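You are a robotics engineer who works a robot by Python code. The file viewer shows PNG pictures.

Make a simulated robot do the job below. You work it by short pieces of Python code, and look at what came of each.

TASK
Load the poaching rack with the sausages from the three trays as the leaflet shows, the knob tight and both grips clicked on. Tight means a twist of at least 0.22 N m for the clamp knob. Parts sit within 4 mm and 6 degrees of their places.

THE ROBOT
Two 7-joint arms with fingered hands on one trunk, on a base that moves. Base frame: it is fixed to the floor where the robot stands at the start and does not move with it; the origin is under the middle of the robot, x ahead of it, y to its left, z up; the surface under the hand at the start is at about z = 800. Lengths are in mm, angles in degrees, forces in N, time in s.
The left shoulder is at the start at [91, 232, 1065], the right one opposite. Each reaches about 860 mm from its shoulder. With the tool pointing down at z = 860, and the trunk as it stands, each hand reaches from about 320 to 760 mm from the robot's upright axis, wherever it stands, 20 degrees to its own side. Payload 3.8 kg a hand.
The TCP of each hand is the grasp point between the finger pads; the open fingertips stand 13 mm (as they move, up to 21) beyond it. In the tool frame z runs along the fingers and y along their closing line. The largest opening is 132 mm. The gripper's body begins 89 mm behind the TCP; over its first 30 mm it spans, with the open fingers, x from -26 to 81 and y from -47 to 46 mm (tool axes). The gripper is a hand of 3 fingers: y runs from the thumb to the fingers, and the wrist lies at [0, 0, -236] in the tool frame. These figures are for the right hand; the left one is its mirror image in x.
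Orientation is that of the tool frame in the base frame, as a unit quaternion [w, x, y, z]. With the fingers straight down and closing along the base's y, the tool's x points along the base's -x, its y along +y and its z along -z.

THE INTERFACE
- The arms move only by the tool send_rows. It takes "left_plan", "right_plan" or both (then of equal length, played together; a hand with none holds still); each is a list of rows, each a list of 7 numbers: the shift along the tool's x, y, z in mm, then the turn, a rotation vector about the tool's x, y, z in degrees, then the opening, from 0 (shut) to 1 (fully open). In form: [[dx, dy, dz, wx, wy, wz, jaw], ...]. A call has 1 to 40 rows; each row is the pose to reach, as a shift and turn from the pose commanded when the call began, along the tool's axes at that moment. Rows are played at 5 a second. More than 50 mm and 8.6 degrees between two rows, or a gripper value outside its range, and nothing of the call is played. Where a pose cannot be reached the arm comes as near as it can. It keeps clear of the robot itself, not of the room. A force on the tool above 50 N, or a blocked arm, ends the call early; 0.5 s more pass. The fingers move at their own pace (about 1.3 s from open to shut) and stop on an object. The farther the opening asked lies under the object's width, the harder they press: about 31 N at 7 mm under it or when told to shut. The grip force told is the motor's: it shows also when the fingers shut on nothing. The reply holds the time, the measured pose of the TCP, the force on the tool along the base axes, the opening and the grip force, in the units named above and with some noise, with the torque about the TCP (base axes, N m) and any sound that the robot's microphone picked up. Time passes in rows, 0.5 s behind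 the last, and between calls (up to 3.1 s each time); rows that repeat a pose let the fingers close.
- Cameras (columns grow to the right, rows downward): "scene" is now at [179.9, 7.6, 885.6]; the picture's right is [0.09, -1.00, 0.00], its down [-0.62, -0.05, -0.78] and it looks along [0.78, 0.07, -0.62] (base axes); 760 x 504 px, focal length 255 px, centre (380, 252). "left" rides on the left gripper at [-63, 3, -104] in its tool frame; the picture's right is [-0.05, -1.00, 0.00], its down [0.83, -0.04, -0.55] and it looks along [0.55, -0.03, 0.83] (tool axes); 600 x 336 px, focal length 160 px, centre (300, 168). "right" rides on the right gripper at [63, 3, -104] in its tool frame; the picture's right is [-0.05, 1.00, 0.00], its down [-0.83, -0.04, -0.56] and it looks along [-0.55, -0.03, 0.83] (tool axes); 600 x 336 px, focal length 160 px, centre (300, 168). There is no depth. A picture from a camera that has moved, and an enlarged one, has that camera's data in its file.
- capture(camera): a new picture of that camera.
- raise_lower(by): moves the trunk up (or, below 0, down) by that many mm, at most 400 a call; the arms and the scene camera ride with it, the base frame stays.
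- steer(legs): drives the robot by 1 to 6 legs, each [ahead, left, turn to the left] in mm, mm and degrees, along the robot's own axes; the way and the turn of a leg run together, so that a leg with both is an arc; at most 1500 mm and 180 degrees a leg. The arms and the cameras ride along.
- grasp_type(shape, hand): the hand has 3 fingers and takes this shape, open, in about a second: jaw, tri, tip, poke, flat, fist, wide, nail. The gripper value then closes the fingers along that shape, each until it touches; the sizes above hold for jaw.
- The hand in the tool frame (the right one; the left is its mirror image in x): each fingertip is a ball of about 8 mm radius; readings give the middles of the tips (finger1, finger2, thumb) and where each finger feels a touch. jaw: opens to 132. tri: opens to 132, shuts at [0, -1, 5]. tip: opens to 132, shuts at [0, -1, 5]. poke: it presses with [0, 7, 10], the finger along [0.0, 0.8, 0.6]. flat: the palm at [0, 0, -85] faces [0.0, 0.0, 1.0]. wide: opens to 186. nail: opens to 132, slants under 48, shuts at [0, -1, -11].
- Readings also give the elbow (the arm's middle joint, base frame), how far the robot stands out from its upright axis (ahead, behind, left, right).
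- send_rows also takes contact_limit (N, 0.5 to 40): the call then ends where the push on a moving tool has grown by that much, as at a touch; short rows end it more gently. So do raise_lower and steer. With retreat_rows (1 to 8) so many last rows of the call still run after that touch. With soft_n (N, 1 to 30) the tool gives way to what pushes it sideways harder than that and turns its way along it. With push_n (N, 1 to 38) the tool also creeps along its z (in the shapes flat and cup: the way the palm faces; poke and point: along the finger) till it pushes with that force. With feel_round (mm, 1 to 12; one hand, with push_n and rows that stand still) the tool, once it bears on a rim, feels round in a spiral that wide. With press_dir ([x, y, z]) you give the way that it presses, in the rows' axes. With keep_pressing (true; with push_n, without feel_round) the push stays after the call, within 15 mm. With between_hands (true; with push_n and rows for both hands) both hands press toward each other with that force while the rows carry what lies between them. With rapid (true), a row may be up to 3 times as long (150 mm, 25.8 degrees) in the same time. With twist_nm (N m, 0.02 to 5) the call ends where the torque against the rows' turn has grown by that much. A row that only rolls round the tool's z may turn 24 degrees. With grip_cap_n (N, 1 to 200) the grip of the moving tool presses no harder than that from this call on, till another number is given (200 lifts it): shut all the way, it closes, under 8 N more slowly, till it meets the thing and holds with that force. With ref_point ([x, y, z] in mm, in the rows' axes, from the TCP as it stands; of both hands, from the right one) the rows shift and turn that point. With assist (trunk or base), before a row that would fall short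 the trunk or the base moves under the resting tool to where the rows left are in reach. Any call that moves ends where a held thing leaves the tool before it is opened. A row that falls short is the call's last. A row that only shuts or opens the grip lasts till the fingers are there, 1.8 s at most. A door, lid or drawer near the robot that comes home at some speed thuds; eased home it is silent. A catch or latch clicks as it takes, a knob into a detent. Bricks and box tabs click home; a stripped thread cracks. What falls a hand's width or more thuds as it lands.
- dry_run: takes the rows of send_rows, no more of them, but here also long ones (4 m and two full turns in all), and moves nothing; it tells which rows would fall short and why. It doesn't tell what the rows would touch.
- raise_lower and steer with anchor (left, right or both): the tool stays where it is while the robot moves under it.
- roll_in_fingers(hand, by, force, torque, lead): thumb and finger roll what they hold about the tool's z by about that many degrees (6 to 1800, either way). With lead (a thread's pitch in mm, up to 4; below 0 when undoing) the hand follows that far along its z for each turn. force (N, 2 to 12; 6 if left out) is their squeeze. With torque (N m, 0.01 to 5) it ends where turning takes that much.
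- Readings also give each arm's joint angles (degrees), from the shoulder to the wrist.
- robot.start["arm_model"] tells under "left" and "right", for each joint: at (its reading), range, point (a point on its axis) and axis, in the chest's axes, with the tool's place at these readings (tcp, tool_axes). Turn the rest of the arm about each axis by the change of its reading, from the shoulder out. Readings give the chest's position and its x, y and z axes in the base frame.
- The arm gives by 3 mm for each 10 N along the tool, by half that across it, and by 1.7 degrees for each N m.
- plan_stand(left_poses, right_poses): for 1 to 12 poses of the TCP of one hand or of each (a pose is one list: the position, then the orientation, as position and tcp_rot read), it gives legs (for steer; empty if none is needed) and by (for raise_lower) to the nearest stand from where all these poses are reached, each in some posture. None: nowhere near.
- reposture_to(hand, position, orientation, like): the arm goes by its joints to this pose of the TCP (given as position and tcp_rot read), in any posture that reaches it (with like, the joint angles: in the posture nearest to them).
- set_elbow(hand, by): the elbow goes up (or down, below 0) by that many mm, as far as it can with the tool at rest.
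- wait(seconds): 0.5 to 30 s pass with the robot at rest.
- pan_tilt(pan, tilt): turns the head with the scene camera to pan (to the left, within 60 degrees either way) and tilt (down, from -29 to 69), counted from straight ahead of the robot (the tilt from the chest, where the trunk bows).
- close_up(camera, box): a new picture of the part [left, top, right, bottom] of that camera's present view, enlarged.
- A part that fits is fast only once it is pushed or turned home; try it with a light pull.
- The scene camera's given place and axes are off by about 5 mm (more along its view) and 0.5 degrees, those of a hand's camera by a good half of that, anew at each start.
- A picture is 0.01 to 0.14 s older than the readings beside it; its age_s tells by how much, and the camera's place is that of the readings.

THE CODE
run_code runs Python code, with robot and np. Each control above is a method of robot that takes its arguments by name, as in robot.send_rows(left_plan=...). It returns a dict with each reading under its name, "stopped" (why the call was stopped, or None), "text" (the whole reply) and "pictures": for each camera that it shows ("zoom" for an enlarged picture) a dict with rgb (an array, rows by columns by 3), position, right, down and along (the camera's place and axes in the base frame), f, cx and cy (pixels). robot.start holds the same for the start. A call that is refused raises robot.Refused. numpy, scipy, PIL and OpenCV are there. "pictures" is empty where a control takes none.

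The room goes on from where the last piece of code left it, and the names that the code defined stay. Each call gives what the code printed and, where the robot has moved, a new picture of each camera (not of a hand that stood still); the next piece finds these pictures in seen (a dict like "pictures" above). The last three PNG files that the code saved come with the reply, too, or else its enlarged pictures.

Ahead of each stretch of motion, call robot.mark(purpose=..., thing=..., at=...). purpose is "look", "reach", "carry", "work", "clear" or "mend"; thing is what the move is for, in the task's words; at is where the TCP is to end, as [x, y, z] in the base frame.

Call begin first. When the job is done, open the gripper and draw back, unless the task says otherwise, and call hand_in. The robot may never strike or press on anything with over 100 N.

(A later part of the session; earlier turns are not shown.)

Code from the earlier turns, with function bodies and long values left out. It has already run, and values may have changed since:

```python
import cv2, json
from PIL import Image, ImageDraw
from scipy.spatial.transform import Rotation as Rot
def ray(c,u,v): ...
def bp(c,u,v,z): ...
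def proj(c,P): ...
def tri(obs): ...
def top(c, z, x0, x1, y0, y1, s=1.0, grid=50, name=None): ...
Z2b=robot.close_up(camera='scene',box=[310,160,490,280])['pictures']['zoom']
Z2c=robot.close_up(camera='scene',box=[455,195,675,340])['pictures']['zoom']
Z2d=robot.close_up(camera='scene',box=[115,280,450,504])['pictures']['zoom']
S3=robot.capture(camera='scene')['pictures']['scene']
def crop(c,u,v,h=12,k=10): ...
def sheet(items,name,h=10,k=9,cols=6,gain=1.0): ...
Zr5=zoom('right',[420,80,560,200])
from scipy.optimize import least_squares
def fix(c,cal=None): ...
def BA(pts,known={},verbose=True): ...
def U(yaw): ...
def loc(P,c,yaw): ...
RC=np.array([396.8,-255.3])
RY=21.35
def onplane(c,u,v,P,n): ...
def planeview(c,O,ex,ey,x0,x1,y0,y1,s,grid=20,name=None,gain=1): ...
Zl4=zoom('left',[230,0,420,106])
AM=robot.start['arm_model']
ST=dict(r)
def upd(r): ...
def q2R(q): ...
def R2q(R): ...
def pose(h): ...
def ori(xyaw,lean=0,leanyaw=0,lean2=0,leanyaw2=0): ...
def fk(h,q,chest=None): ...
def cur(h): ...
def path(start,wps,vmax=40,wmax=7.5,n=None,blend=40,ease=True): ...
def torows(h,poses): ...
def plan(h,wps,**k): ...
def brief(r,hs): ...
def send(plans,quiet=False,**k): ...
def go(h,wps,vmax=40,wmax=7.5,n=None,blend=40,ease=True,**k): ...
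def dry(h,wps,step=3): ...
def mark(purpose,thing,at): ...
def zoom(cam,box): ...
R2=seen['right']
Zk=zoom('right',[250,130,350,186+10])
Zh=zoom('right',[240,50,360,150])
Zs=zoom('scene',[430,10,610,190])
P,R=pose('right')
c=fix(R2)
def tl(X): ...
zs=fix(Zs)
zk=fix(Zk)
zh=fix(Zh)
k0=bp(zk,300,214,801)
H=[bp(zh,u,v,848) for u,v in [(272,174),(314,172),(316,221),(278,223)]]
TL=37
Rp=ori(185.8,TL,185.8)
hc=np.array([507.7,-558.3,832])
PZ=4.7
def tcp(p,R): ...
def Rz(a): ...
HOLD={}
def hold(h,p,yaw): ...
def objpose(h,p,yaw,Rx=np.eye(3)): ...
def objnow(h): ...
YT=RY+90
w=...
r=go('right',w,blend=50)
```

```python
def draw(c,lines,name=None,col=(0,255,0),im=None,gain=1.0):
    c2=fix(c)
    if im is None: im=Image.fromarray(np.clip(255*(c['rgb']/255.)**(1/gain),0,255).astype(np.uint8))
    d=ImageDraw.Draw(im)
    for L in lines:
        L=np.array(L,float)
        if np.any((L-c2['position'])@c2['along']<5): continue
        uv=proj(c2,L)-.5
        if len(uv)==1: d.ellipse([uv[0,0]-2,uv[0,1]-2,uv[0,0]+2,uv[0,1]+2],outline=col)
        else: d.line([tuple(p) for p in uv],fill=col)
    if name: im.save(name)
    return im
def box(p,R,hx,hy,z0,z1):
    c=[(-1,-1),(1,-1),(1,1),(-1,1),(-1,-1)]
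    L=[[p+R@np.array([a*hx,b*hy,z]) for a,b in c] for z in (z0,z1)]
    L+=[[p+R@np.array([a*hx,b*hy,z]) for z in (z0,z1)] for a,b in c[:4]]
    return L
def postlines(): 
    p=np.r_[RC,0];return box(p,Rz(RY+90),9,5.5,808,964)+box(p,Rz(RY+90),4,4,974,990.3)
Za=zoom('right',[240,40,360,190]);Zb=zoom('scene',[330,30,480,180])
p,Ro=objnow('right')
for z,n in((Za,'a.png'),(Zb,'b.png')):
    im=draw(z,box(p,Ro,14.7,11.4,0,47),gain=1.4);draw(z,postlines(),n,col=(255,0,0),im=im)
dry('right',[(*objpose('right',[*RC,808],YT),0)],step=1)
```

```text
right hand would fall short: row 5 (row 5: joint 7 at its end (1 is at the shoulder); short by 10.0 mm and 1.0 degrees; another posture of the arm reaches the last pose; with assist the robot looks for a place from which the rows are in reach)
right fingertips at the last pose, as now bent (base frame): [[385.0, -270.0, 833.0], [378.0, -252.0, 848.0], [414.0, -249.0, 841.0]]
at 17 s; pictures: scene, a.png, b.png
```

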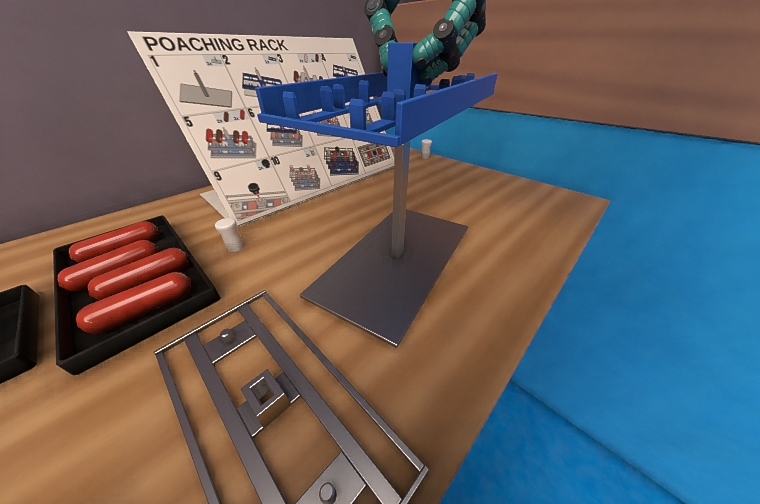

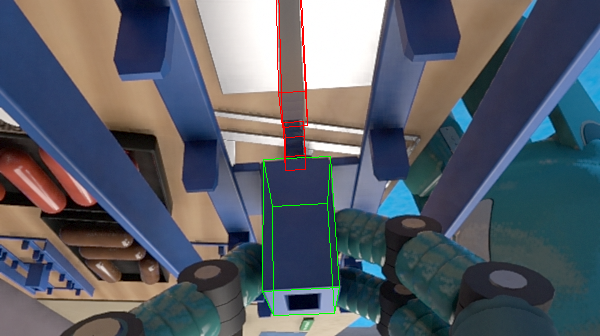

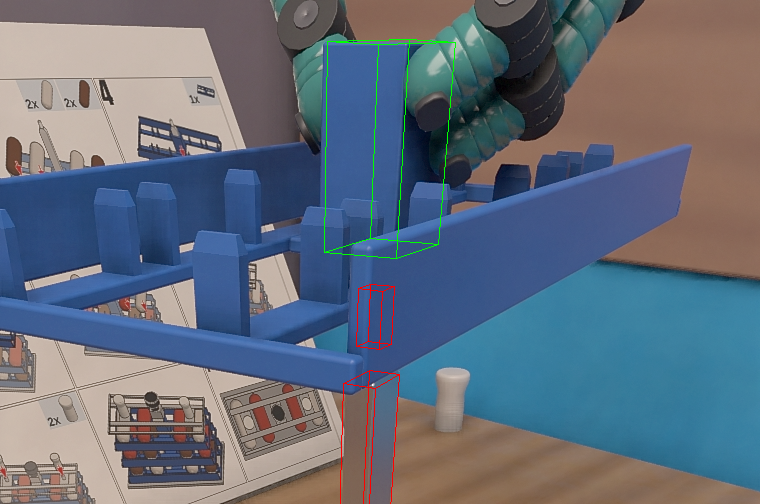

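```python
def ik(h,P,R,q0=None,chest=None,ez=None,wreg=0.02):
    rg=np.array(AM[h]['range']);q0=np.array(ST[h+'_joint angles'] if q0 is None else q0,float)
    def f(q):
        p,Rr,J=fk(h,q,chest)
        o=[p-P,3*np.degrees(Rot.from_matrix(Rr@R.T).as_rotvec()),wreg*(q-q0)]
        if ez is not None: o.append([0.3*(J[3][2]-ez)])
        return np.concatenate(o)
    s=least_squares(f,np.clip(q0,rg[:,0]+.01,rg[:,1]-.01),bounds=(rg[:,0],rg[:,1]),max_nfev=60)
    p,Rr,J=fk(h,s.x,chest)
    return s.x,float(np.linalg.norm(p-P)),float(np.degrees(Rot.from_matrix(Rr@R.T).magnitude())),J[3]
print(ST['right_elbow'])
for z in (1000,900,808):
    Pq,Rq=objpose('right',[*RC,z],YT)
    for ez in (1300,1250,1200,1150,1100,1050,1000):
        q,e,ea,el=ik('right',Pq,Rq,ez=ez);print(z,ez,q.round(0),round(e,1),round(ea,1),el.round(0))
```

```text
[183.4, -521.4, 1203.2]
1000 1300 [  91.   87.  -81.  101.  137.  -77. -172.] 4.1 3.4 [ 180. -515. 1263.]
1000 1250 [  80.   86.  -68.  100.  134.  -81. -172.] 1.3 1.1 [ 181. -520. 1239.]
1000 1200 [  66.   82.  -49.   99.  129.  -87. -168.] 0.0 0.0 [ 184. -522. 1200.]
1000 1150 [  55.   74.  -29.   98.  121.  -96. -162.] 0.0 0.0 [ 190. -517. 1150.]
1000 1100 [  49.   64.  -15.   98.  113. -106. -157.] 0.0 0.0 [ 202. -499. 1100.]
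1000 1050 [  47.   55.   -4.   98.  106. -115. -153.] 0.8 0.4 [ 213. -474. 1060.]
1000 1000 [  45.   53.   -1.   99.  105. -115. -153.] 3.9 2.2 [ 209. -471. 1049.]
900 1300 [  84.   84.  -87.  104.  128.  -65. -172.] 8.3 7.2 [ 193. -513. 1236.]
900 1250 [  73.   82.  -72.  102.  126.  -70. -172.] 5.9 5.1 [ 189. -519. 1207.]
900 1200 [  62.   80.  -59.  100.  123.  -75. -172.] 3.5 2.9 [ 186. -522. 1177.]
900 1150 [  53.   76.  -46.   98.  119.  -81. -172.] 1.0 0.8 [ 182. -521. 1144.]
900 1100 [  45.   69.  -31.   97.  112.  -90. -169.] 0.0 0.0 [ 179. -513. 1100.]
900 1050 [  39.   59.  -16.   97.  103. -100. -166.] 0.0 0.0 [ 180. -493. 1050.]
900 1000 [  37.   47.   -3.   96.   93. -113. -164.] 0.0 0.0 [ 186. -455. 1000.]
808 1300 [  82.   78.  -98.  103.  122.  -51. -172.] 12.1 11.0 [ 216. -501. 1214.]
808 1250 [  72.   78.  -84.  101.  119.  -57. -172.] 10.2 9.1 [ 207. -509. 1185.]
808 1200 [  61.   76.  -70.   99.  116.  -64. -172.] 8.3 7.3 [ 197. -513. 1154.]
808 1150 [  51.   72.  -56.   97.  112.  -71. -172.] 6.5 5.5 [ 187. -514. 1120.]
808 1100 [  43.   67.  -42.   95.  107.  -79. -172.] 4.8 3.8 [ 177. -508. 1083.]
808 1050 [  37.   60.  -29.   93.  100.  -88. -172.] 3.3 2.5 [ 169. -495. 1042.]
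808 1000 [  32.   51.  -16.   92.   91.  -98. -172.] 2.6 1.8 [ 163. -470.  999.]
at 17 s; pictures: none, as the robot has not moved
```

```python
def chest_at(bx,by,hd,tr):
    u=tr/125.;x=46.5+u*(-9.3-46.5);z=1050.1+u*128.5;pit=29.07+u*(8.9-29.07)
    R=Rz(hd)@Rot.from_euler('y',pit,degrees=True).as_matrix()
    return np.array([bx,by,0])+Rz(hd)@np.array([x,0,z]),R
Pq,Rq=objpose('right',[*RC,808],YT)
for st in [(0,0,0,125),(0,0,0,60),(0,0,0,0),(-100,0,0,125),(-100,0,0,60),(-100,0,0,0),(-100,0,7,0),(0,0,7,125),(-60,-30,7,60)]:
    o=[]
    for ez in (1150,1100,1050,1000,950):
        q,e,ea,el=ik('right',Pq,Rq,ez=ez,chest=chest_at(*st));o.append((round(q[6]),round(q[5]),round(e,1)))
    print(st,o)
SA={'W1':(248,112,15),'W2':(240.5,174.5,7.5),'W3':(232,230.5,2),'W4':(222,290.5,4.5),'B1':(491,312,90),'B2':(568,319.5,101.5),'B3':(543,233,9.5),'B4':(558,186.5,7.5),'R1':(503,37,93.5),'R2':(558,32,99),'R3':(604,63.5,102.5),'R4':(665,62,97)}
def PL(P,R): return [*map(float,P),*R2q(R)]
def crad(a,t): return np.r_[RC,828+47.3*(t-1)]+a*U(RY+90)   # a>0: left
lp=[PL([SA[k][0],SA[k][1],825],ori(SA[k][2]+180)) for k in ['W3','W4','B1','B2','R3','R4']]+[PL(crad(48,t),ori(RY+180,20,RY+90)) for t in (1,3)]+[PL(crad(101,t),ori(RY+180,10,RY+90)) for t in (1,3)]
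rp=[PL([SA[k][0],SA[k][1],825],ori(SA[k][2]+180)) for k in ['W1','W2','B3','B4','R1','R2']]+[PL(crad(-48,t),ori(RY+180,20,RY-90)) for t in (1,3)]+[PL(crad(-101,t),ori(RY+180)) for t in (1,3)]
print(robot.plan_stand(left_poses=lp)['text'])
print(robot.plan_stand(right_poses=rp)['text'])
print(robot.plan_stand(left_poses=lp,right_poses=rp)['text'])
```

```text
(0, 0, 0, 125) [(-172, -70, 6.3), (-172, -78, 4.6), (-172, -87, 3.1), (-172, -98, 2.3), (-172, -109, 3.3)]
(0, 0, 0, 60) [(-172, -68, 4.4), (-172, -74, 2.0), (-171, -80, 0.0), (-167, -90, 0.0), (-164, -102, 0.0)]
(0, 0, 0, 0) [(-172, -68, 4.1), (-172, -72, 1.5), (-169, -78, 0.0), (-164, -86, 0.0), (-159, -96, 0.0)]
(-100, 0, 0, 125) [(-172, -78, 13.7), (-172, -85, 12.9), (-172, -92, 12.9), (-172, -98, 13.7), (-172, -103, 15.3)]
(-100, 0, 0, 60) [(-172, -76, 9.1), (-172, -83, 7.0), (-172, -90, 4.9), (-172, -99, 3.1), (-172, -110, 2.3)]
(-100, 0, 0, 0) [(-172, -75, 7.4), (-172, -80, 4.8), (-172, -85, 2.1), (-171, -92, 0.0), (-166, -102, 0.0)]
(-100, 0, 7, 0) [(-172, -75, 7.1), (-172, -80, 4.5), (-172, -84, 1.8), (-170, -91, 0.0), (-165, -101, 0.0)]
(0, 0, 7, 125) [(-172, -69, 5.4), (-172, -77, 3.6), (-172, -86, 1.9), (-172, -97, 0.7), (-172, -109, 1.2)]
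(-60, -30, 7, 60) [(-172, -67, 4.1), (-172, -73, 1.7), (-170, -80, 0.0), (-166, -90, 0.0), (-164, -102, 0.0)]
legs: [[0.0, -150.0, 0.0], [0.0, 0.0, -30.0]]
by: 0.0
legs: [[0.0, 0.0, 30.0]]
by: -100.0
legs: None
by: None
at 17 s; pictures: scene
```

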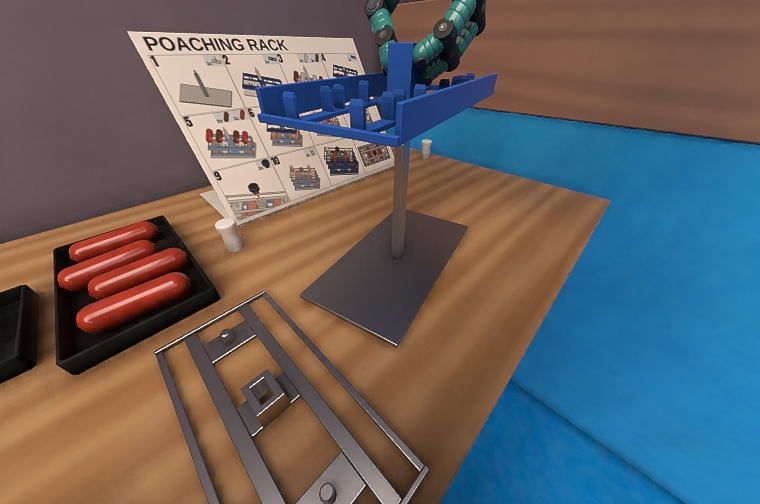

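```python
import time
t0=time.time()
ln=['W3','W4','B1','B2','R3','R4','in1','in3','out1','out3'];rn=['W1','W2','B3','B4','R1','R2','in1','in3','out1','out3']
for n,p in zip(ln,lp): print('L',n,robot.plan_stand(left_poses=[p])['text'].replace('\n',' '))
for n,p in zip(rn,rp): print('R',n,robot.plan_stand(right_poses=[p])['text'].replace('\n',' '))
print(time.time()-t0)
```

```text
L W3 legs: [[-75.0, 0.0, 0.0]] by: 0.0
L W4 legs: [[0.0, -75.0, 0.0]] by: 0.0
L B1 legs: [] by: 0.0
L B2 legs: [] by: -100.0
L R3 legs: [[75.0, 0.0, 0.0]] by: -100.0
L R4 legs: [[75.0, 0.0, 0.0], [0.0, 0.0, -15.0]] by: -100.0
L in1 legs: [] by: -100.0
L in3 legs: [] by: 0.0
L out1 legs: [] by: 0.0
L out3 legs: [] by: 0.0
R W1 legs: [] by: 0.0
R W2 legs: [] by: 0.0
R B3 legs: [[0.0, 150.0, 0.0], [0.0, 0.0, 15.0]] by: -100.0
R B4 legs: [[75.0, 150.0, 0.0], [0.0, 0.0, 15.0]] by: 0.0
R R1 legs: [[75.0, 0.0, 0.0]] by: 0.0
R R2 legs: [[75.0, 0.0, 0.0]] by: -100.0
R in1 legs: [] by: 0.0
R in3 legs: [] by: 0.0
R out1 legs: [] by: 0.0
R out3 legs: [] by: 0.0
8.868779182434082
at 17 s; pictures: scene
```

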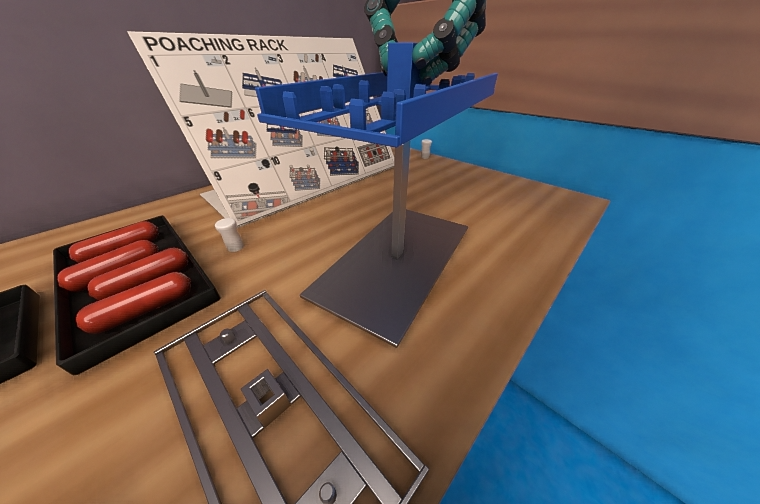

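```python
mark('carry','first blue tier',objpose('right',[*RC,808],YT)[0])
r=upd(robot.raise_lower(by=-85,anchor='right'));brief(r,['right','left']);print(r['chest position'],r['chest axes'],r['right_elbow'],r['trunk travel left (down, up)'])
print(objnow('right')[0])
dry('right',[(*objpose('right',[*RC,808],YT),0)],step=1)
```

```text
t=19.5 stopped=None
 right: pos [397.7, -258.1, 1036.2] F [0.7, 0.2, -0.3] M [-0.02, 0.01, 0.02] w 18.8 gf 21.8 q [81.4, 96.0, -36.9, 105.6, 139.2, -92.5, -160.9]
 left: pos [433.0, 238.1, 1164.2] F [0.0, 0.7, -0.6] M [-0.01, -0.03, -0.01] w 131.9 gf 0.1 q [139.4, 78.3, -71.7, 96.9, -58.6, 115.0, -32.2]
 right_touch: [[10.8, 11.6, 5.0], [-11.6, 11.7, 5.0], [-0.4, -11.0, 4.0]]
[36.7, -0.0, 1093.8] [[0.9081, 0.0, -0.4187], [0.0, 1.0, 0.0], [0.4187, 0.0, 0.9081]] [196.7, -533.4, 1150.1] [-390.0, 92.0]
[ 396.3  -257.21 1000.8 ]
every row is in reach
right fingertips at the last pose, as now bent (base frame): [[384.0, -271.0, 833.0], [377.0, -253.0, 847.0], [414.0, -250.0, 841.0]]
at 19 s; pictures: scene, left
```

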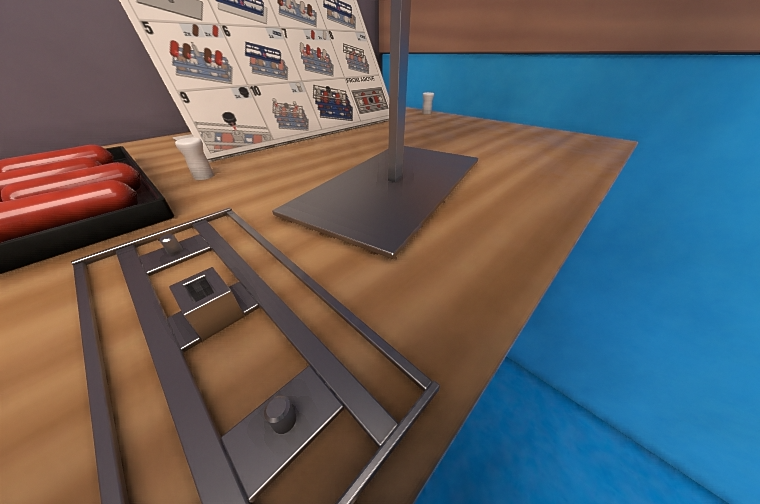

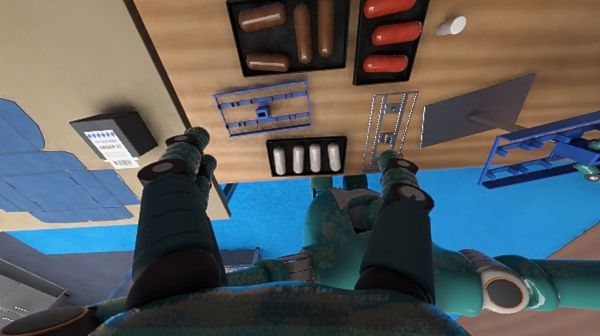

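```python
def cur(h): return pose(h)
r=go('right',[(*objpose('right',[*RC,995],YT),0)]+[(*objpose('right',[*RC,z],YT),0) for z in (950,)],vmax=5,blend=2,ease=False,contact_limit=6)
print(objnow('right')[0])
```

```text
t=22.0 stopped=None
 right: pos [399.2, -257.9, 986.3] F [-1.1, -1.9, 1.1] M [-0.03, 0.07, 0.02] w 19.0 gf 22.2 q [74.8, 95.8, -38.1, 108.4, 136.1, -86.6, -164.9]
 right joints allow a turn about the tool's z of: [340.0, -20.0] | right_touch: [[12.1, 12.0, 5.1], [-10.5, 10.9, 4.9], [0.1, -11.7, 4.2]]
  err right [ 1.  -1.7  0.9] [-0.   0.1 -0.1]
[ 397.74 -257.07  950.9 ]
at 22 s; pictures: scene, right
```

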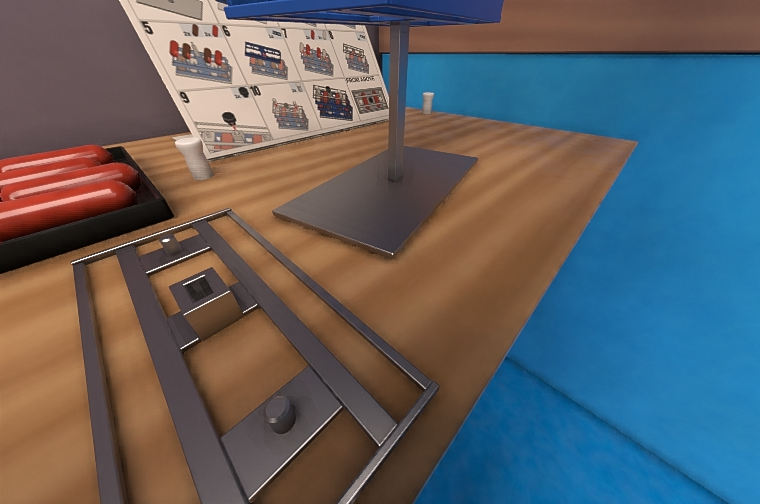

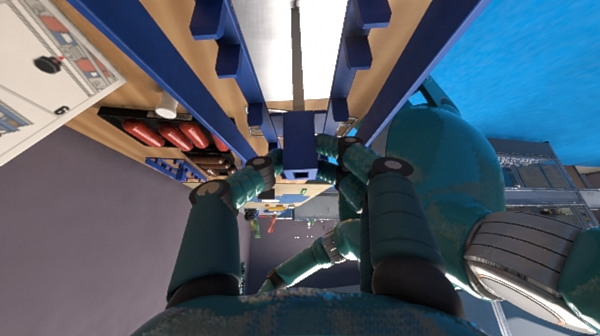

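```python
p=objnow('right')[0]
r=go('right',[(*objpose('right',[p[0]-.3,p[1]-.4,804],YT),0)],vmax=6,ease=False,contact_limit=7)
print(objnow('right')[0])
```

```text
t=28.6 stopped=stopped in row 25 (right hand): the force on the tool changed by as much as was asked; the commanded pose now lies on the row's line, as far along as the tool got
 right: pos [400.2, -257.8, 844.3] F [-1.8, -3.2, 1.2] M [0.0, 0.07, 0.04] w 19.4 gf 21.8 q [57.0, 88.8, -37.4, 109.5, 123.2, -75.0, -172.1]
 right joints allow a turn about the tool's z of: [350.0, 0.0] | stopped in row 25 (right hand): the force on the tool changed by as much as was asked; the commanded pose now lies on the row's line, as far along as the tool got | right_touch: [[12.4, 12.0, 5.1], [-10.6, 11.0, 4.8], [0.4, -11.9, 4.3]]
  err right [1.4 0.5 4.9] [-0.3 -0.2 -0.1]
[ 398.92 -257.09  808.89]
at 29 s; pictures: scene, right
```

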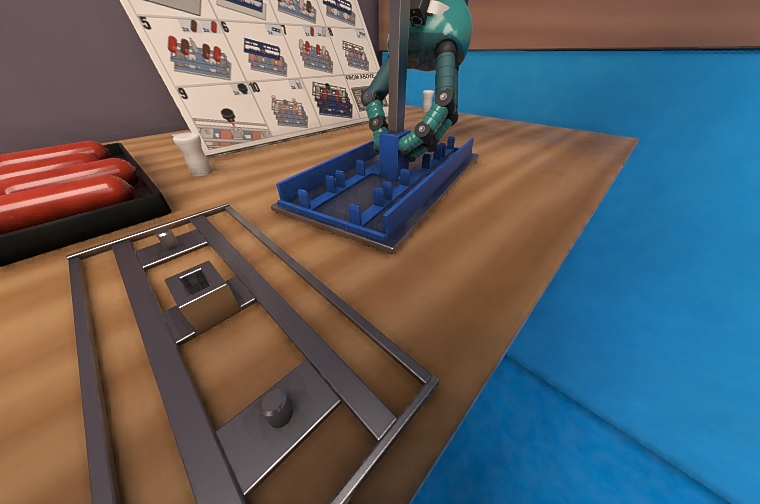

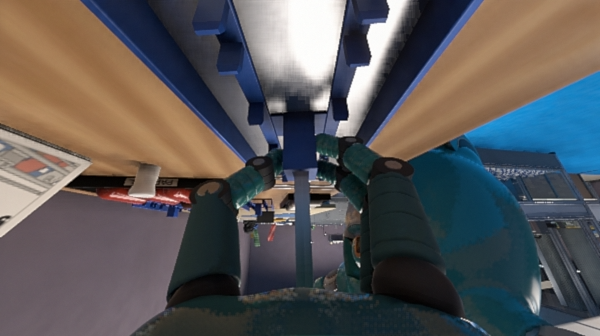

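```python
Za=zoom('scene',[260,110,490,262])
def tierlines(p,R):
    L=box(p,R,14.7,11.4,0,47)
    for s in (-1,1):
        L+=[[p+R@np.array(v) for v in [(-122,s*57.5,22),(122,s*57.5,22),(122,s*57.5,4),(-122,s*57.5,4),(-122,s*57.5,22)]]]
    return L
def platelines(): return box(np.r_[RC,0],Rz(RY+90),128,67,808,808)[:1]
im=draw(Za,tierlines(np.r_[RC,808],Rz(RY+90)),gain=1.3);draw(Za,platelines()+postlines(),'a.png',col=(255,0,0),im=im)
print(ST['chest position'],ST['chest axes'],ST['trunk travel left (down, up)'],ST['robot x, y, heading'])
def sori(h,d,pitch=0,roll=0,flip=False):
    """fingers point toward yaw d (sausage axis); wrist leans back by pitch, and to the left of d by roll"""
    xy=(d+180) if (h=='right')!=flip else d
    return ori(xy,pitch,d+180,roll,d+90)
def best(h,P,R,chest=None):
    rg=np.array(AM[h]['range']);o=[]
    for q0 in ([[70,80,-45,100,110,-90,j] for j in (-100,0,100)] if h=='right' else [[110,75,-60,95,-80,95,j] for j in (-100,0,100)]):
        q,e,ea,el=ik(h,P,R,q0,chest,wreg=0.01);o.append((round(e+ea,1),q.round(0)))
    return min(o,key=lambda a:a[0])
for h,k,d in [('right','W1',15),('right','W2',7.5),('right','W3',2),('right','W4',4.5),('left','W2',7.5),('left','W3',2),('left','W4',4.5)]:
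    for pitch,roll,flip in [(0,0,0),(0,0,1),(15,0,0),(-15,0,0),(0,15 if h=='left' else -15,0)]:
        P=np.array([SA[k][0],SA[k][1],825]);R=sori(h,d,pitch,roll,bool(flip))
        print(h,k,pitch,roll,flip,best(h,P,R),robot.plan_stand(**{h+'_poses':[PL(P,R)]})['text'].replace('\n',' '))
```

```text
[36.7, 0.5, 1088.0] [[0.9046, 0.0001, -0.4263], [0.0, 1.0, 0.0002], [0.4263, -0.0002, 0.9046]] [-390.0, 92.0] [-0.1, 2.4, 0.3]
right W1 0 0 0 (0.0, array([ 102.,   10.,  -70.,  115.,   78., -101.,   18.])) legs: [] by: 0.0
right W1 0 0 1 (0.0, array([ 107.,   12.,  -74.,  115.,   81.,  -96., -161.])) legs: [] by: 0.0
right W1 15 0 0 (0.0, array([  99.,    6.,  -72.,  123.,   62., -111.,   25.])) legs: [] by: 0.0
right W1 -15 0 0 (0.0, array([103.,  12., -70., 104.,  92., -96.,   8.])) legs: [] by: 0.0
right W1 0 -15 0 (0.0, array([  84.,   14.,  -59.,  124.,   66., -103.,   10.])) legs: [] by: 0.0
right W2 0 0 0 (0.0, array([107.,   1., -72., 101.,  79., -98.,  23.])) legs: [] by: 0.0
right W2 0 0 1 (0.0, array([ 111.,    2.,  -74.,  101.,   81.,  -94., -156.])) legs: [] by: 0.0
right W2 15 0 0 (0.0, array([ 103.,   -4.,  -73.,  107.,   62., -110.,   29.])) legs: [] by: 0.0
right W2 -15 0 0 (0.0, array([108.,   4., -72.,  92.,  93., -92.,  13.])) legs: [] by: 0.0
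right W2 0 -15 0 (0.0, array([ 99.,   9., -70., 114.,  69., -90.,  24.])) legs: [] by: 0.0
right W3 0 0 0 (0.0, array([115.,  -7., -74.,  88.,  83., -91.,  26.])) legs: [] by: 0.0
right W3 0 0 1 (0.0, array([ 115.,   -7.,  -74.,   88.,   82.,  -92., -154.])) legs: [] by: 0.0
right W3 15 0 0 (0.0, array([116., -11., -76.,  92.,  70., -99.,  34.])) legs: [] by: 0.0
right W3 -15 0 0 (0.0, array([110.,  -5., -71.,  80.,  92., -90.,  15.])) legs: [[0.0, 75.0, 0.0]] by: 0.0
right W3 0 -15 0 (0.0, array([104.,   0., -71., 103.,  68., -87.,  29.])) legs: [] by: 0.0
right W4 0 0 0 (0.0, array([120., -17., -73.,  70.,  84., -90.,  17.])) legs: [[0.0, 75.0, 0.0]] by: 0.0
right W4 0 0 1 (0.0, array([ 119.,  -18.,  -73.,   70.,   83.,  -90., -163.])) legs: [[0.0, 75.0, 0.0]] by: 0.0
right W4 15 0 0 (0.0, array([ 112.,  -23.,  -70.,   75.,   61., -102.,   22.])) legs: [[0.0, 75.0, 0.0]] by: 0.0
right W4 -15 0 0 (0.0, array([117., -17., -72.,  60.,  96., -89.,   6.])) legs: [[75.0, 75.0, 0.0]] by: 0.0
right W4 0 -15 0 (0.0, array([111.,  -8., -73.,  88.,  72., -81.,  24.])) legs: [] by: 0.0
left W2 0 0 0 (33.8, array([ 159.,   52., -147.,  144.,  -66.,   32.,  172.])) legs: [[-75.0, 0.0, 0.0]] by: 0.0
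left W2 0 0 1 (36.2, array([ 66.,  53., -40., 144., -91., 115.,  16.])) legs: [[-75.0, 0.0, 0.0]] by: 0.0
left W2 15 0 0 (63.0, array([  83.,   48.,  -60.,  144.,  -96.,  115., -149.])) legs: [[-150.0, 0.0, 0.0]] by: 0.0
left W2 -15 0 0 (6.8, array([  59.,   54.,  -31.,  144.,  -86.,  115., -168.])) legs: [] by: 0.0
left W2 0 15 0 (42.4, array([ 40.,  49.,  -9., 144., -93., 115., 172.])) legs: [[-75.0, 0.0, 0.0]] by: 0.0
left W3 0 0 0 (44.2, array([ 47.,  63., -18., 144., -88., 115., 172.])) legs: [[-75.0, 0.0, 0.0]] by: 0.0
left W3 0 0 1 (44.1, array([ 47.,  63., -19., 144., -88., 115.,  -8.])) legs: [[-75.0, 0.0, 0.0]] by: 0.0
left W3 15 0 0 (75.3, array([ 45.,  62., -15., 144., -94., 115., 168.])) legs: [[-150.0, 0.0, 0.0]] by: 0.0
left W3 -15 0 0 (14.3, array([ 48.,  67., -22., 144., -82., 110., 172.])) legs: [] by: 0.0
left W3 0 15 0 (25.2, array([-66., 113.,  73., 144., -81.,  53., 148.])) legs: [[-75.0, 0.0, 0.0]] by: 0.0
left W4 0 0 0 (30.0, array([-66., 112.,  75., 144., -86.,  69., 155.])) legs: [[-75.0, 0.0, 0.0]] by: 0.0
left W4 0 0 1 (29.9, array([-66., 112.,  75., 144., -86.,  69., -25.])) legs: [[-75.0, 0.0, 0.0]] by: 0.0
left W4 15 0 0 (60.3, array([-66., 106.,  73., 144., -90.,  62., 150.])) legs: [[-150.0, 0.0, 0.0]] by: 0.0
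left W4 -15 0 0 (11.7, array([ 28.,  71.,  -0., 144., -83., 113., 161.])) legs: [] by: 0.0
left W4 0 15 0 (27.7, array([  9., 147., -29., 144., -19.,  21.,  78.])) legs: [[-75.0, 0.0, 0.0]] by: 0.0
at 29 s; pictures: scene, a.png
```

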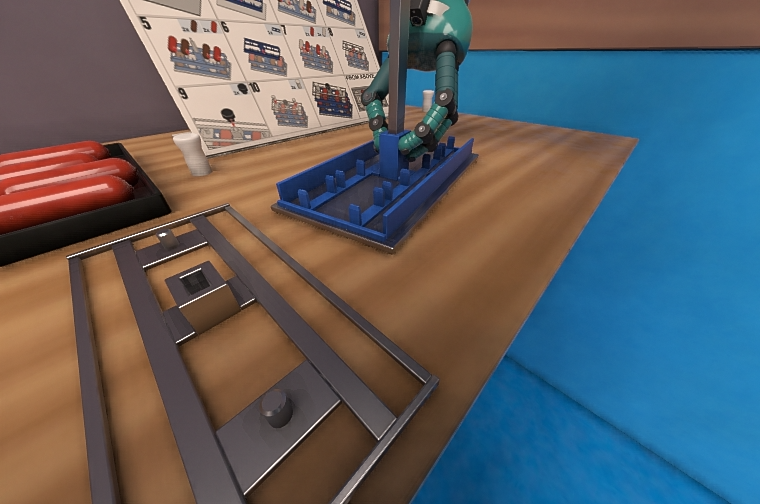

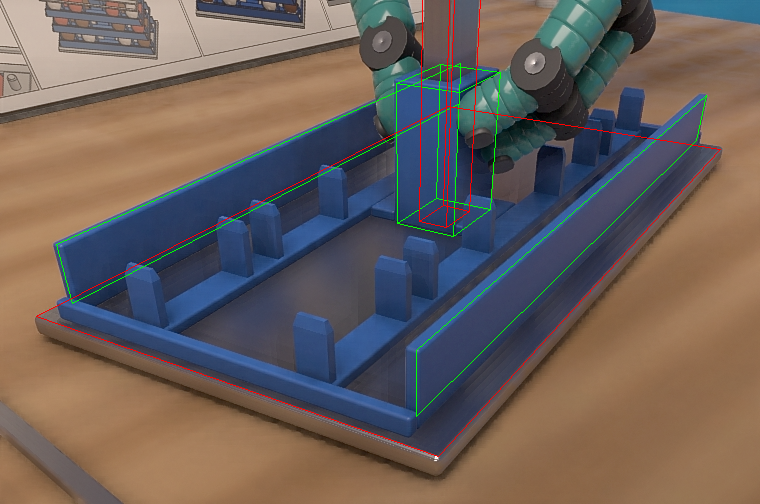

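```python
def chk(h,name,P,d,pitch,roll,flip=False):
    R=sori(h,d,pitch,roll,flip);print(h,name,d,pitch,roll,int(flip),best(h,P,R),robot.plan_stand(**{h+'_poses':[PL(P,R)]})['text'].replace('\n',' '))
def sp(k): return np.array([SA[k][0],SA[k][1],825.])
for pitch,roll in [(20,-15),(30,-15),(35,-15)]:
    chk('right','B4',sp('B4'),7.5,pitch,roll);chk('right','B3',sp('B3'),9.5,pitch,roll)
for pitch,roll in [(0,0),(20,0),(20,15)]:
    for k in ['R1','R2','R3','R4']: chk('right',k,sp(k),SA[k][2],pitch,roll)
for pitch,roll in [(0,-15),(20,-15)]:
    for k in ['B1','B2','R3','R4']: chk('left',k,sp(k),SA[k][2]-180,pitch,roll)
for pitch in (0,20,30):
    chk('right','inL1',crad(48,1),RY,pitch,20);chk('right','inR1',crad(-48,1),RY,pitch,-20);chk('right','outR1',crad(-101,1),RY,pitch,0);chk('right','outL3',crad(101,3),RY,pitch,0)
    chk('left','inL2',crad(48,2),RY,pitch,20);chk('left','outL1',crad(101,1),RY,pitch,10);chk('left','outR1',crad(-101,1),RY,pitch,8)
```

```text
right B4 7.5 20 -15 0 (0.0, array([100.,  11., -59.,  71.,  55., -78., -19.])) legs: [[75.0, 0.0, 0.0]] by: 0.0
right B3 9.5 20 -15 0 (0.0, array([104.,   5., -61.,  63.,  56., -75., -20.])) legs: [[75.0, 75.0, 0.0]] by: 0.0
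right B4 7.5 30 -15 0 (0.0, array([ 93.,  11., -57.,  80.,  38., -81., -14.])) legs: [[0.0, 75.0, 0.0]] by: 0.0
right B3 9.5 30 -15 0 (0.0, array([ 97.,   4., -59.,  72.,  39., -78., -13.])) legs: [[0.0, 75.0, 0.0]] by: 0.0
right B4 7.5 35 -15 0 (0.0, array([ 91.,  10., -57.,  83.,  30., -81., -11.])) legs: [[0.0, 75.0, 0.0]] by: 0.0
right B3 9.5 35 -15 0 (0.0, array([ 94.,   4., -59.,  76.,  30., -79., -11.])) legs: [[75.0, 0.0, 0.0]] by: 0.0
right R1 93.5 0 0 0 (0.0, array([ 103.,   28.,  -67.,   84.,   80.,  -94., -107.])) legs: [[75.0, 0.0, 0.0]] by: 0.0
right R2 99 0 0 0 (0.0, array([ 106.,   26.,  -68.,   69.,   81.,  -92., -124.])) legs: [[75.0, 0.0, 0.0]] by: 0.0
right R3 102.5 0 0 0 (0.0, array([ 112.,   14.,  -70.,   42.,   83.,  -89., -141.])) legs: [[75.0, 150.0, 0.0]] by: 0.0
right R4 97 0 0 0 (15.6, array([ 116.,    2.,  -65.,   11.,   79.,  -83., -154.])) legs: [[75.0, 75.0, 0.0], [0.0, 0.0, 15.0]] by: 0.0
right R1 93.5 20 0 0 (0.0, array([  93.,   38.,  -58.,   93.,   83.,  -80., -112.])) legs: [] by: 0.0
right R2 99 20 0 0 (0.0, array([  97.,   34.,  -59.,   76.,   87.,  -81., -130.])) legs: [[75.0, 0.0, 0.0]] by: 0.0
right R3 102.5 20 0 0 (0.0, array([ 103.,   23.,  -60.,   52.,   90.,  -81., -145.])) legs: [[75.0, 75.0, 0.0]] by: 0.0
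right R4 97 20 0 0 (4.5, array([ 112.,    8.,  -57.,   11.,   90.,  -80., -163.])) legs: [[75.0, 75.0, 0.0], [0.0, 0.0, 15.0]] by: 0.0
right R1 93.5 20 15 0 (0.0, array([  90.,   41.,  -59.,  107.,   66.,  -77., -105.])) legs: [] by: 0.0
right R2 99 20 15 0 (0.0, array([  93.,   40.,  -59.,   93.,   73.,  -72., -122.])) legs: [] by: 0.0
right R3 102.5 20 15 0 (0.0, array([  98.,   32.,  -61.,   75.,   78.,  -70., -134.])) legs: [[75.0, 0.0, 0.0]] by: 0.0
right R4 97 20 15 0 (0.0, array([ 102.,   26.,  -62.,   55.,   81.,  -68., -141.])) legs: [[75.0, 75.0, 0.0]] by: 0.0
left B1 -90 0 -15 0 (0.0, array([  80.,   89.,  -61.,  121., -103.,   71.,   56.])) legs: [] by: 0.0
left B2 -78.5 0 -15 0 (0.0, array([  82.,   77.,  -57.,  103., -106.,   79.,   58.])) legs: [] by: 0.0
left R3 -77.5 0 -15 0 (0.0, array([ 106.,   41.,  -76.,   85., -107.,   83.,   80.])) legs: [] by: 0.0
left R4 -83 0 -15 0 (0.0, array([ 100.,   32.,  -60.,   66., -117.,   87.,   59.])) legs: [[75.0, 0.0, 0.0]] by: 0.0
left B1 -90 20 -15 0 (0.0, array([ 87.,  98., -77., 114., -76.,  46.,  29.])) legs: [] by: 0.0
left B2 -78.5 20 -15 0 (0.0, array([ 87.,  88., -71., 100., -81.,  51.,  39.])) legs: [] by: 0.0
left R3 -77.5 20 -15 0 (0.0, array([  92.,   51.,  -61.,   95., -109.,   70.,   74.])) legs: [] by: 0.0
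left R4 -83 20 -15 0 (0.0, array([  94.,   44.,  -59.,   75., -104.,   69.,   54.])) legs: [[75.0, 0.0, 0.0]] by: 0.0
right inL1 21.35 0 20 0 (0.0, array([  84.,   60.,  -59.,  136.,   73., -115.,  -21.])) legs: [] by: 0.0
right inR1 21.35 0 -20 0 (0.0, array([ 64.,  92., -44., 113., 109., -76., -76.])) legs: [] by: 0.0
right outR1 21.35 0 0 0 (0.0, array([ 67.,  91., -45., 117.,  90., -83., -67.])) legs: [] by: 0.0
right outL3 21.35 0 0 0 (0.0, array([  96.,   69.,  -49.,  134.,  101., -101.,  -23.])) legs: [] by: 0.0
left inL2 21.35 0 20 0 (0.0, array([ 117.,   17.,  -75.,   97., -102.,   74., -142.])) legs: [] by: 0.0
left outL1 21.35 0 10 0 (0.0, array([ 113.,   18.,  -78.,  100., -100.,   80., -142.])) legs: [] by: 0.0
left outR1 21.35 0 8 0 (17.0, array([ 138.,  -23., -125.,   23.,  -28.,   63.,  172.])) legs: [[75.0, -150.0, 0.0]] by: 0.0
right inL1 21.35 20 20 0 (19.6, array([  72.,   60.,  -50.,  144.,   55., -115.,  -27.])) legs: [] by: 0.0
right inR1 21.35 20 -20 0 (0.0, array([ 59., 109., -52., 126., 111., -40., -81.])) legs: [] by: 0.0
right outR1 21.35 20 0 0 (0.0, array([ 21.,  82.,   6., 128.,  75., -77., -69.])) legs: [] by: 0.0
right outL3 21.35 20 0 0 (14.7, array([  74.,   57.,  -22.,  144.,   85., -115.,  -22.])) legs: [] by: 0.0
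left inL2 21.35 20 20 0 (0.0, array([ 125.,    9.,  -82.,   99., -113.,   83., -125.])) legs: [] by: 0.0
left outL1 21.35 20 10 0 (0.0, array([ 121.,    9.,  -85.,  102., -110.,   88., -126.])) legs: [] by: 0.0
left outR1 21.35 20 8 0 (17.3, array([ 131.,  -23.,  -90.,   34.,  -94.,   72., -161.])) legs: [[75.0, -150.0, 0.0]] by: 0.0
right inL1 21.35 30 20 0 (40.9, array([  63.,   58.,  -42.,  144.,   46., -115.,  -36.])) legs: [[-75.0, 0.0, 0.0]] by: 0.0
right inR1 21.35 30 -20 0 (0.0, array([ 12.,  64.,  19., 129.,  83., -75., -74.])) legs: [] by: 0.0
right outR1 21.35 30 0 0 (0.0, array([ 61., 115., -60., 134.,  70., -32., -54.])) legs: [] by: 0.0
right outL3 21.35 30 0 0 (34.7, array([  70.,   55.,  -16.,  144.,   81., -115.,  -28.])) legs: [[-75.0, 0.0, 0.0]] by: 0.0
left inL2 21.35 30 20 0 (0.0, array([ 129.,    4.,  -86.,   98., -116.,   89., -119.])) legs: [] by: 0.0
left outL1 21.35 30 10 0 (0.0, array([ 124.,    4.,  -89.,  101., -113.,   94., -120.])) legs: [] by: 0.0
left outR1 21.35 30 8 0 (23.4, array([ 130.,  -23.,  -90.,   40., -106.,   75., -153.])) legs: [[75.0, -150.0, 0.0]] by: 0.0
at 29 s; pictures: scene
```

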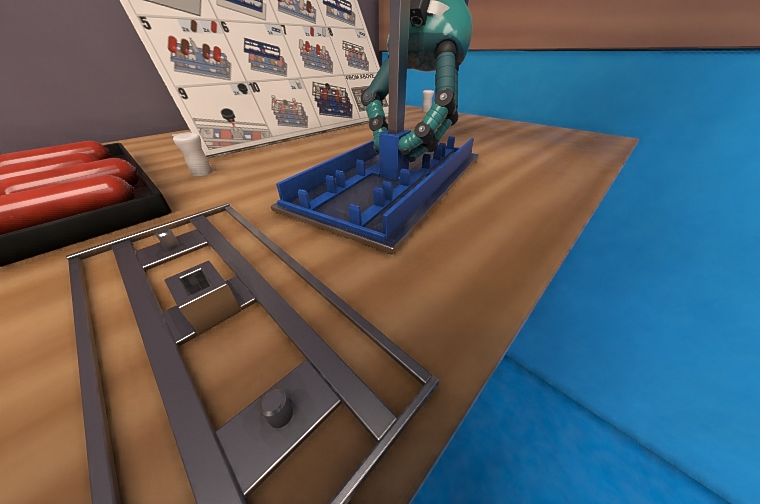

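```python
P,R=pose('right')
out=(P-60*R[:,2]+[0,0,30],R,.3);up=(np.array([430,-300,1060.]),ori(230,15,-70),.3)
def W(p,R,dz=0,j=.3): return (tcp(np.array(p,float)+[0,0,dz],R),R,j)
def dry2(h,wps):
    p=plan(h,wps,vmax=60,wmax=12,ease=False)
    if len(p)>40: p=plan(h,wps,n=40,ease=False)
    t=robot.dry_run(**{h+'_plan':torows(h,p)})['text'].split('\n')[0];print(len(p),t)
    import re
    m=re.search(r'rows? (\d+)',t)
    if m: print('   first at',p[int(m.group(1))-1][0].round(0))
for k,d,pi,ro in [('W1',15,0,0),('W1',15,0,-10),('W2',7.5,0,-10),('W4',4.5,0,-15),('B4',7.5,20,-15),('B3',9.5,25,-15),('R2',99,20,15),('R3',102.5,20,15),('R4',97,20,15)]:
    Rk=sori('right',d,pi,ro);print(k,pi,ro,end=' ')
    dry2('right',[out,up,(np.array([420,-100,1030.]),Rk,.3),W(sp(k)-[0,0,5],Rk,90),W(sp(k)-[0,0,5],Rk)])
```

```text
W1 0 0 18 every row is in reach
W1 0 -10 18 every row is in reach
W2 0 -10 19 every row is in reach
W4 0 -15 21 every row is in reach
B4 20 -15 19 every row is in reach
B3 25 -15 20 right hand would fall short: row 18, 19 (row 18: the arm would meet the other arm; short by 22.0 mm and 0.0 degrees; another posture of the arm reaches the last pose; with assist the robot looks for a place from which the rows are in reach)
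   first at [533. 208. 921.]
R2 20 15 18 every row is in reach
R3 20 15 19 every row is in reach
R4 20 15 19 every row is in reach
at 29 s; pictures: scene
```

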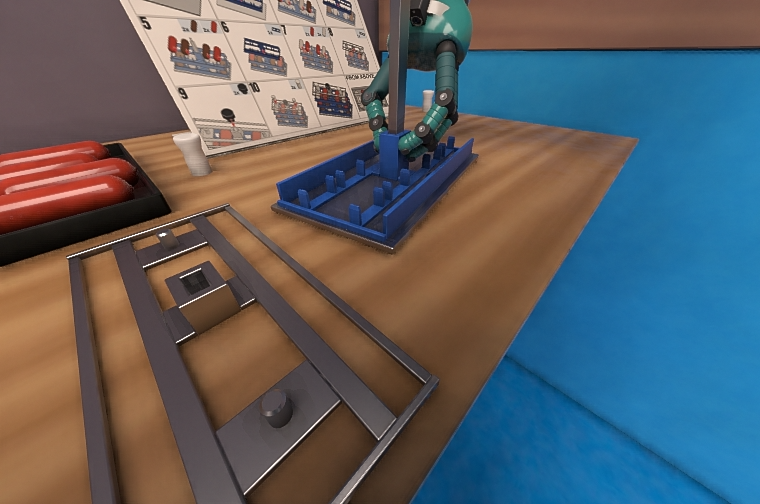

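```python
from scipy.ndimage import map_coordinates, gaussian_filter
def seg_ray_dist(o,D,A,B):
    # distance between rays (o,D[n]) and segment AB
    u=B-A;L=np.linalg.norm(u);u=u/L;w=A-o
    du=D@u;t=np.clip((du*(D@w)-u@w)/(1-du**2+1e-9),0,L)
    Q=A+t[:,None]*u-o
    return np.linalg.norm(Q-(np.sum(Q*D,1))[:,None]*D,axis=1)
def rays(c,uv):
    D=np.array(c['along'])+np.outer((uv[:,0]-c['cx'])/c['f'],c['right'])+np.outer((uv[:,1]-c['cy'])/c['f'],c['down'])
    return D/np.linalg.norm(D,axis=1)[:,None]
SPH=np.array([[np.cos(a)*np.cos(b),np.sin(a)*np.cos(b),np.sin(b)] for a in np.linspace(0,2*np.pi,48,endpoint=False) for b in np.linspace(-1.5,1.5,25)])
def caps_ends(p):
    u=U(p[3])*np.cos(np.radians(p[6]))+np.array([0,0,np.sin(np.radians(p[6]))])
    return np.array(p[:3])-u*p[5],np.array(p[:3])+u*p[5]
def outline(c,p,n=90):
    A,B=caps_ends(p);X=np.r_[A+p[4]*SPH,B+p[4]*SPH]
    if np.any((X-c['position'])@c['along']<10): return None,None
    h=cv2.convexHull(proj(c,X).astype(np.float32))[:,0].astype(float);h=np.r_[h,h[:1]]
    s=np.r_[0,np.cumsum(np.linalg.norm(np.diff(h,axis=0),axis=1))];t=np.linspace(0,s[-1],n,endpoint=False)
    uv=np.stack([np.interp(t,s,h[:,0]),np.interp(t,s,h[:,1])],1)
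    tg=np.roll(uv,-1,0)-np.roll(uv,1,0);nn=np.stack([tg[:,1],-tg[:,0]],1);nn/=np.linalg.norm(nn,axis=1)[:,None]
    if np.mean(np.sum((uv-uv.mean(0))*nn,1))<0: nn=-nn
    return uv,nn
def feat(c,kind):
    k='_f'+kind
    if k not in c:
        im=c['rgb'].astype(float)
        f={'W':im[...,2],'R':im[...,0]-im[...,1]*1.0,'B':im[...,0]-im[...,2]*1.0}[kind]
        c[k]=gaussian_filter(np.sqrt(np.maximum(f,0)+6),1.0)
    return c[k]
def fitcaps(views,p0,kind,free=(0,1,2,3,4,5),rng=(4,2.5,1.5),prior=None):
    p=np.array(p0,float);free=list(free)
    for mm in rng:
        data=[]
        for c0 in views:
            F=feat(c0,kind);c=fix(c0);uv,nn=outline(c,p)
            if uv is None: continue
            pp=c['f']/max(((p[:3]-c['position'])@c['along']),1);S=np.linspace(-mm*pp-1,mm*pp+1,31)
            G=uv[:,None,:]+S[None,:,None]*nn[:,None,:]
            H,Wd=F.shape;ok=(G[...,0].min(1)>2)&(G[...,0].max(1)<Wd-2)&(G[...,1].min(1)>2)&(G[...,1].max(1)<H-2)
            V=map_coordinates(F,[G[...,1]-.5,G[...,0]-.5],order=1,mode='nearest');g=-np.gradient(V,axis=1)
            i=g.argmax(1);ok&=(i>0)&(i<30)&((V[:,:4].mean(1)-V[:,-4:].mean(1))>0.8)
            if ok.sum()>8: data.append((c,rays(c,G[np.arange(len(G)),i][ok])))
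        def f(x):
            q=p.copy();q[free]=x;A,B=caps_ends(q)
            return np.concatenate([seg_ray_dist(c['position'],D,A,B)-q[4] for c,D in data])
        s=least_squares(f,p[free],loss='cauchy',f_scale=0.5);p[free]=s.x
    return p,float(np.median(np.abs(s.fun))),len(s.fun)
Zl5=zoom('left',[255,125,360,185]);Zl6=zoom('left',[215,0,430,120])
CAPS={}
for k,(x,y,yaw) in SA.items():
    views={'W':[Z2d,Zl5],'B':[Z2b,Zl4,Zl6,Zr5],'R':[Z2c,Zl4,Zl6,S3]}[k[0]]
    CAPS[k],e,n=fitcaps(views,[x,y,820,yaw,16,34,0],k[0]);print(k,CAPS[k].round(1),round(e,2),n)
def drawcaps(c,ps,name=None,im=None,gain=1.3,col=(0,255,0)):
    if im is None: im=Image.fromarray(np.clip(255*(c['rgb']/255.)**(1/gain),0,255).astype(np.uint8))
    d=ImageDraw.Draw(im)
    for p in ps:
        uv,_=outline(fix(c),p)
        if uv is not None:
            for a in uv: d.point(tuple(a-.5),fill=col)
    if name: im.save(name)
    return im
drawcaps(Z2c,CAPS.values(),'a.png');drawcaps(Z2b,CAPS.values(),'b.png');drawcaps(Z2d,CAPS.values(),'c.png')
```

```text
W1 [244.9 112.4 819.3  16.2  16.2  35.1   0. ] 0.15 160
W2 [238.9 173.5 820.1   8.3  16.3  34.6   0. ] 0.22 179
W3 [231.  228.  820.1   2.2  16.2  34.5   0. ] 0.14 178
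W4 [221.6 288.2 820.2   4.7  16.3  34.6   0. ] 0.14 179
B1 [490.7 311.7 821.4  90.2  16.1  34.5   0. ] 0.49 305
B2 [566.3 318.4 825.7 102.7  15.2  34.6   0. ] 0.41 305
B3 [542.  232.6 822.   10.6  16.2  34.1   0. ] 0.23 307
B4 [557.9 186.6 822.1   8.7  16.1  34.7   0. ] 0.24 298
R1 [502.5  38.1 822.   93.8  16.1  34.5   0. ] 0.36 347
R2 [557.6  33.3 821.4  99.4  16.4  34.1   0. ] 0.32 289
R3 [603.2  64.  821.2 103.   16.5  34.    0. ] 0.31 284
R4 [667.2  61.2 819.6 102.6  17.2  33.7   0. ] 0.39 125
at 29 s; pictures: a.png, b.png, c.png
```

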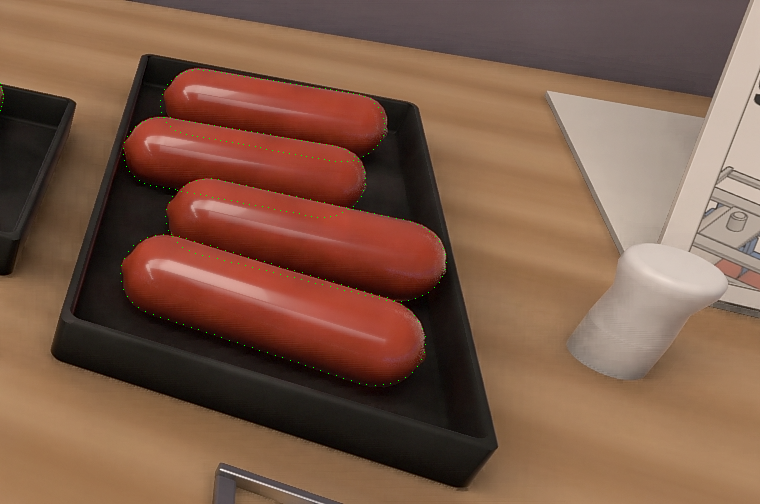

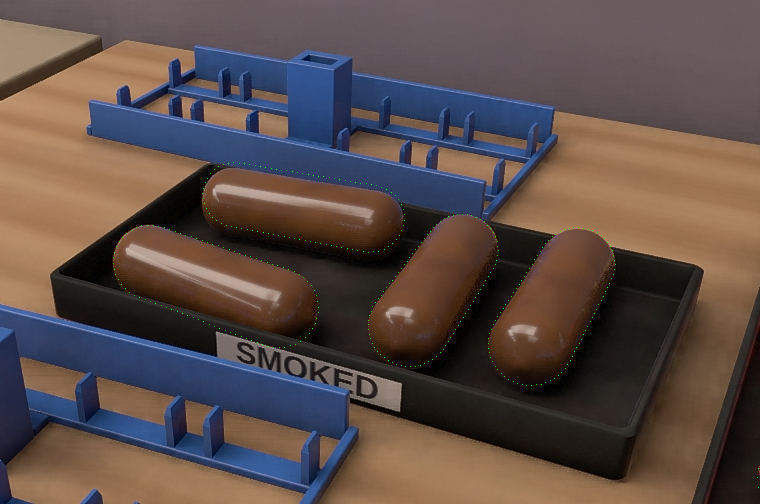

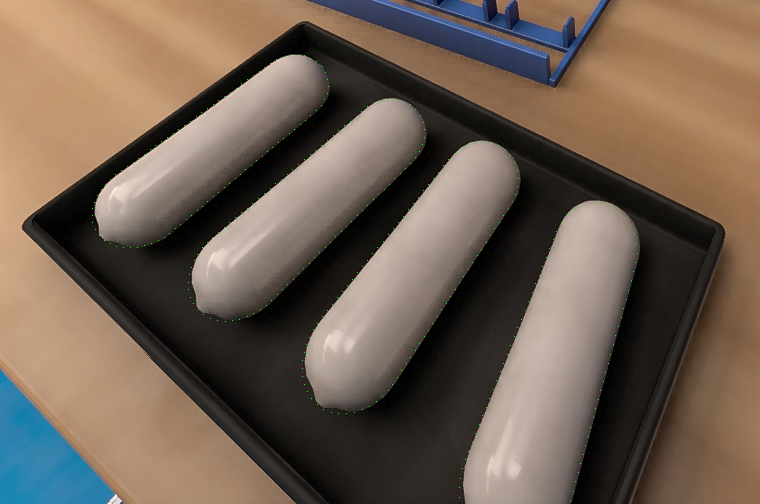

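```python
for z,n in((Zl5,'a.png'),(Zl6,'b.png'),(Zr5,'c.png')):
    Image.fromarray(np.clip(255*(z['rgb']/255.)**(1/2.0),0,255).astype(np.uint8)).resize((1200,672),Image.BICUBIC).save(n)
```

```text
at 29 s; pictures: a.png, b.png, c.png
```

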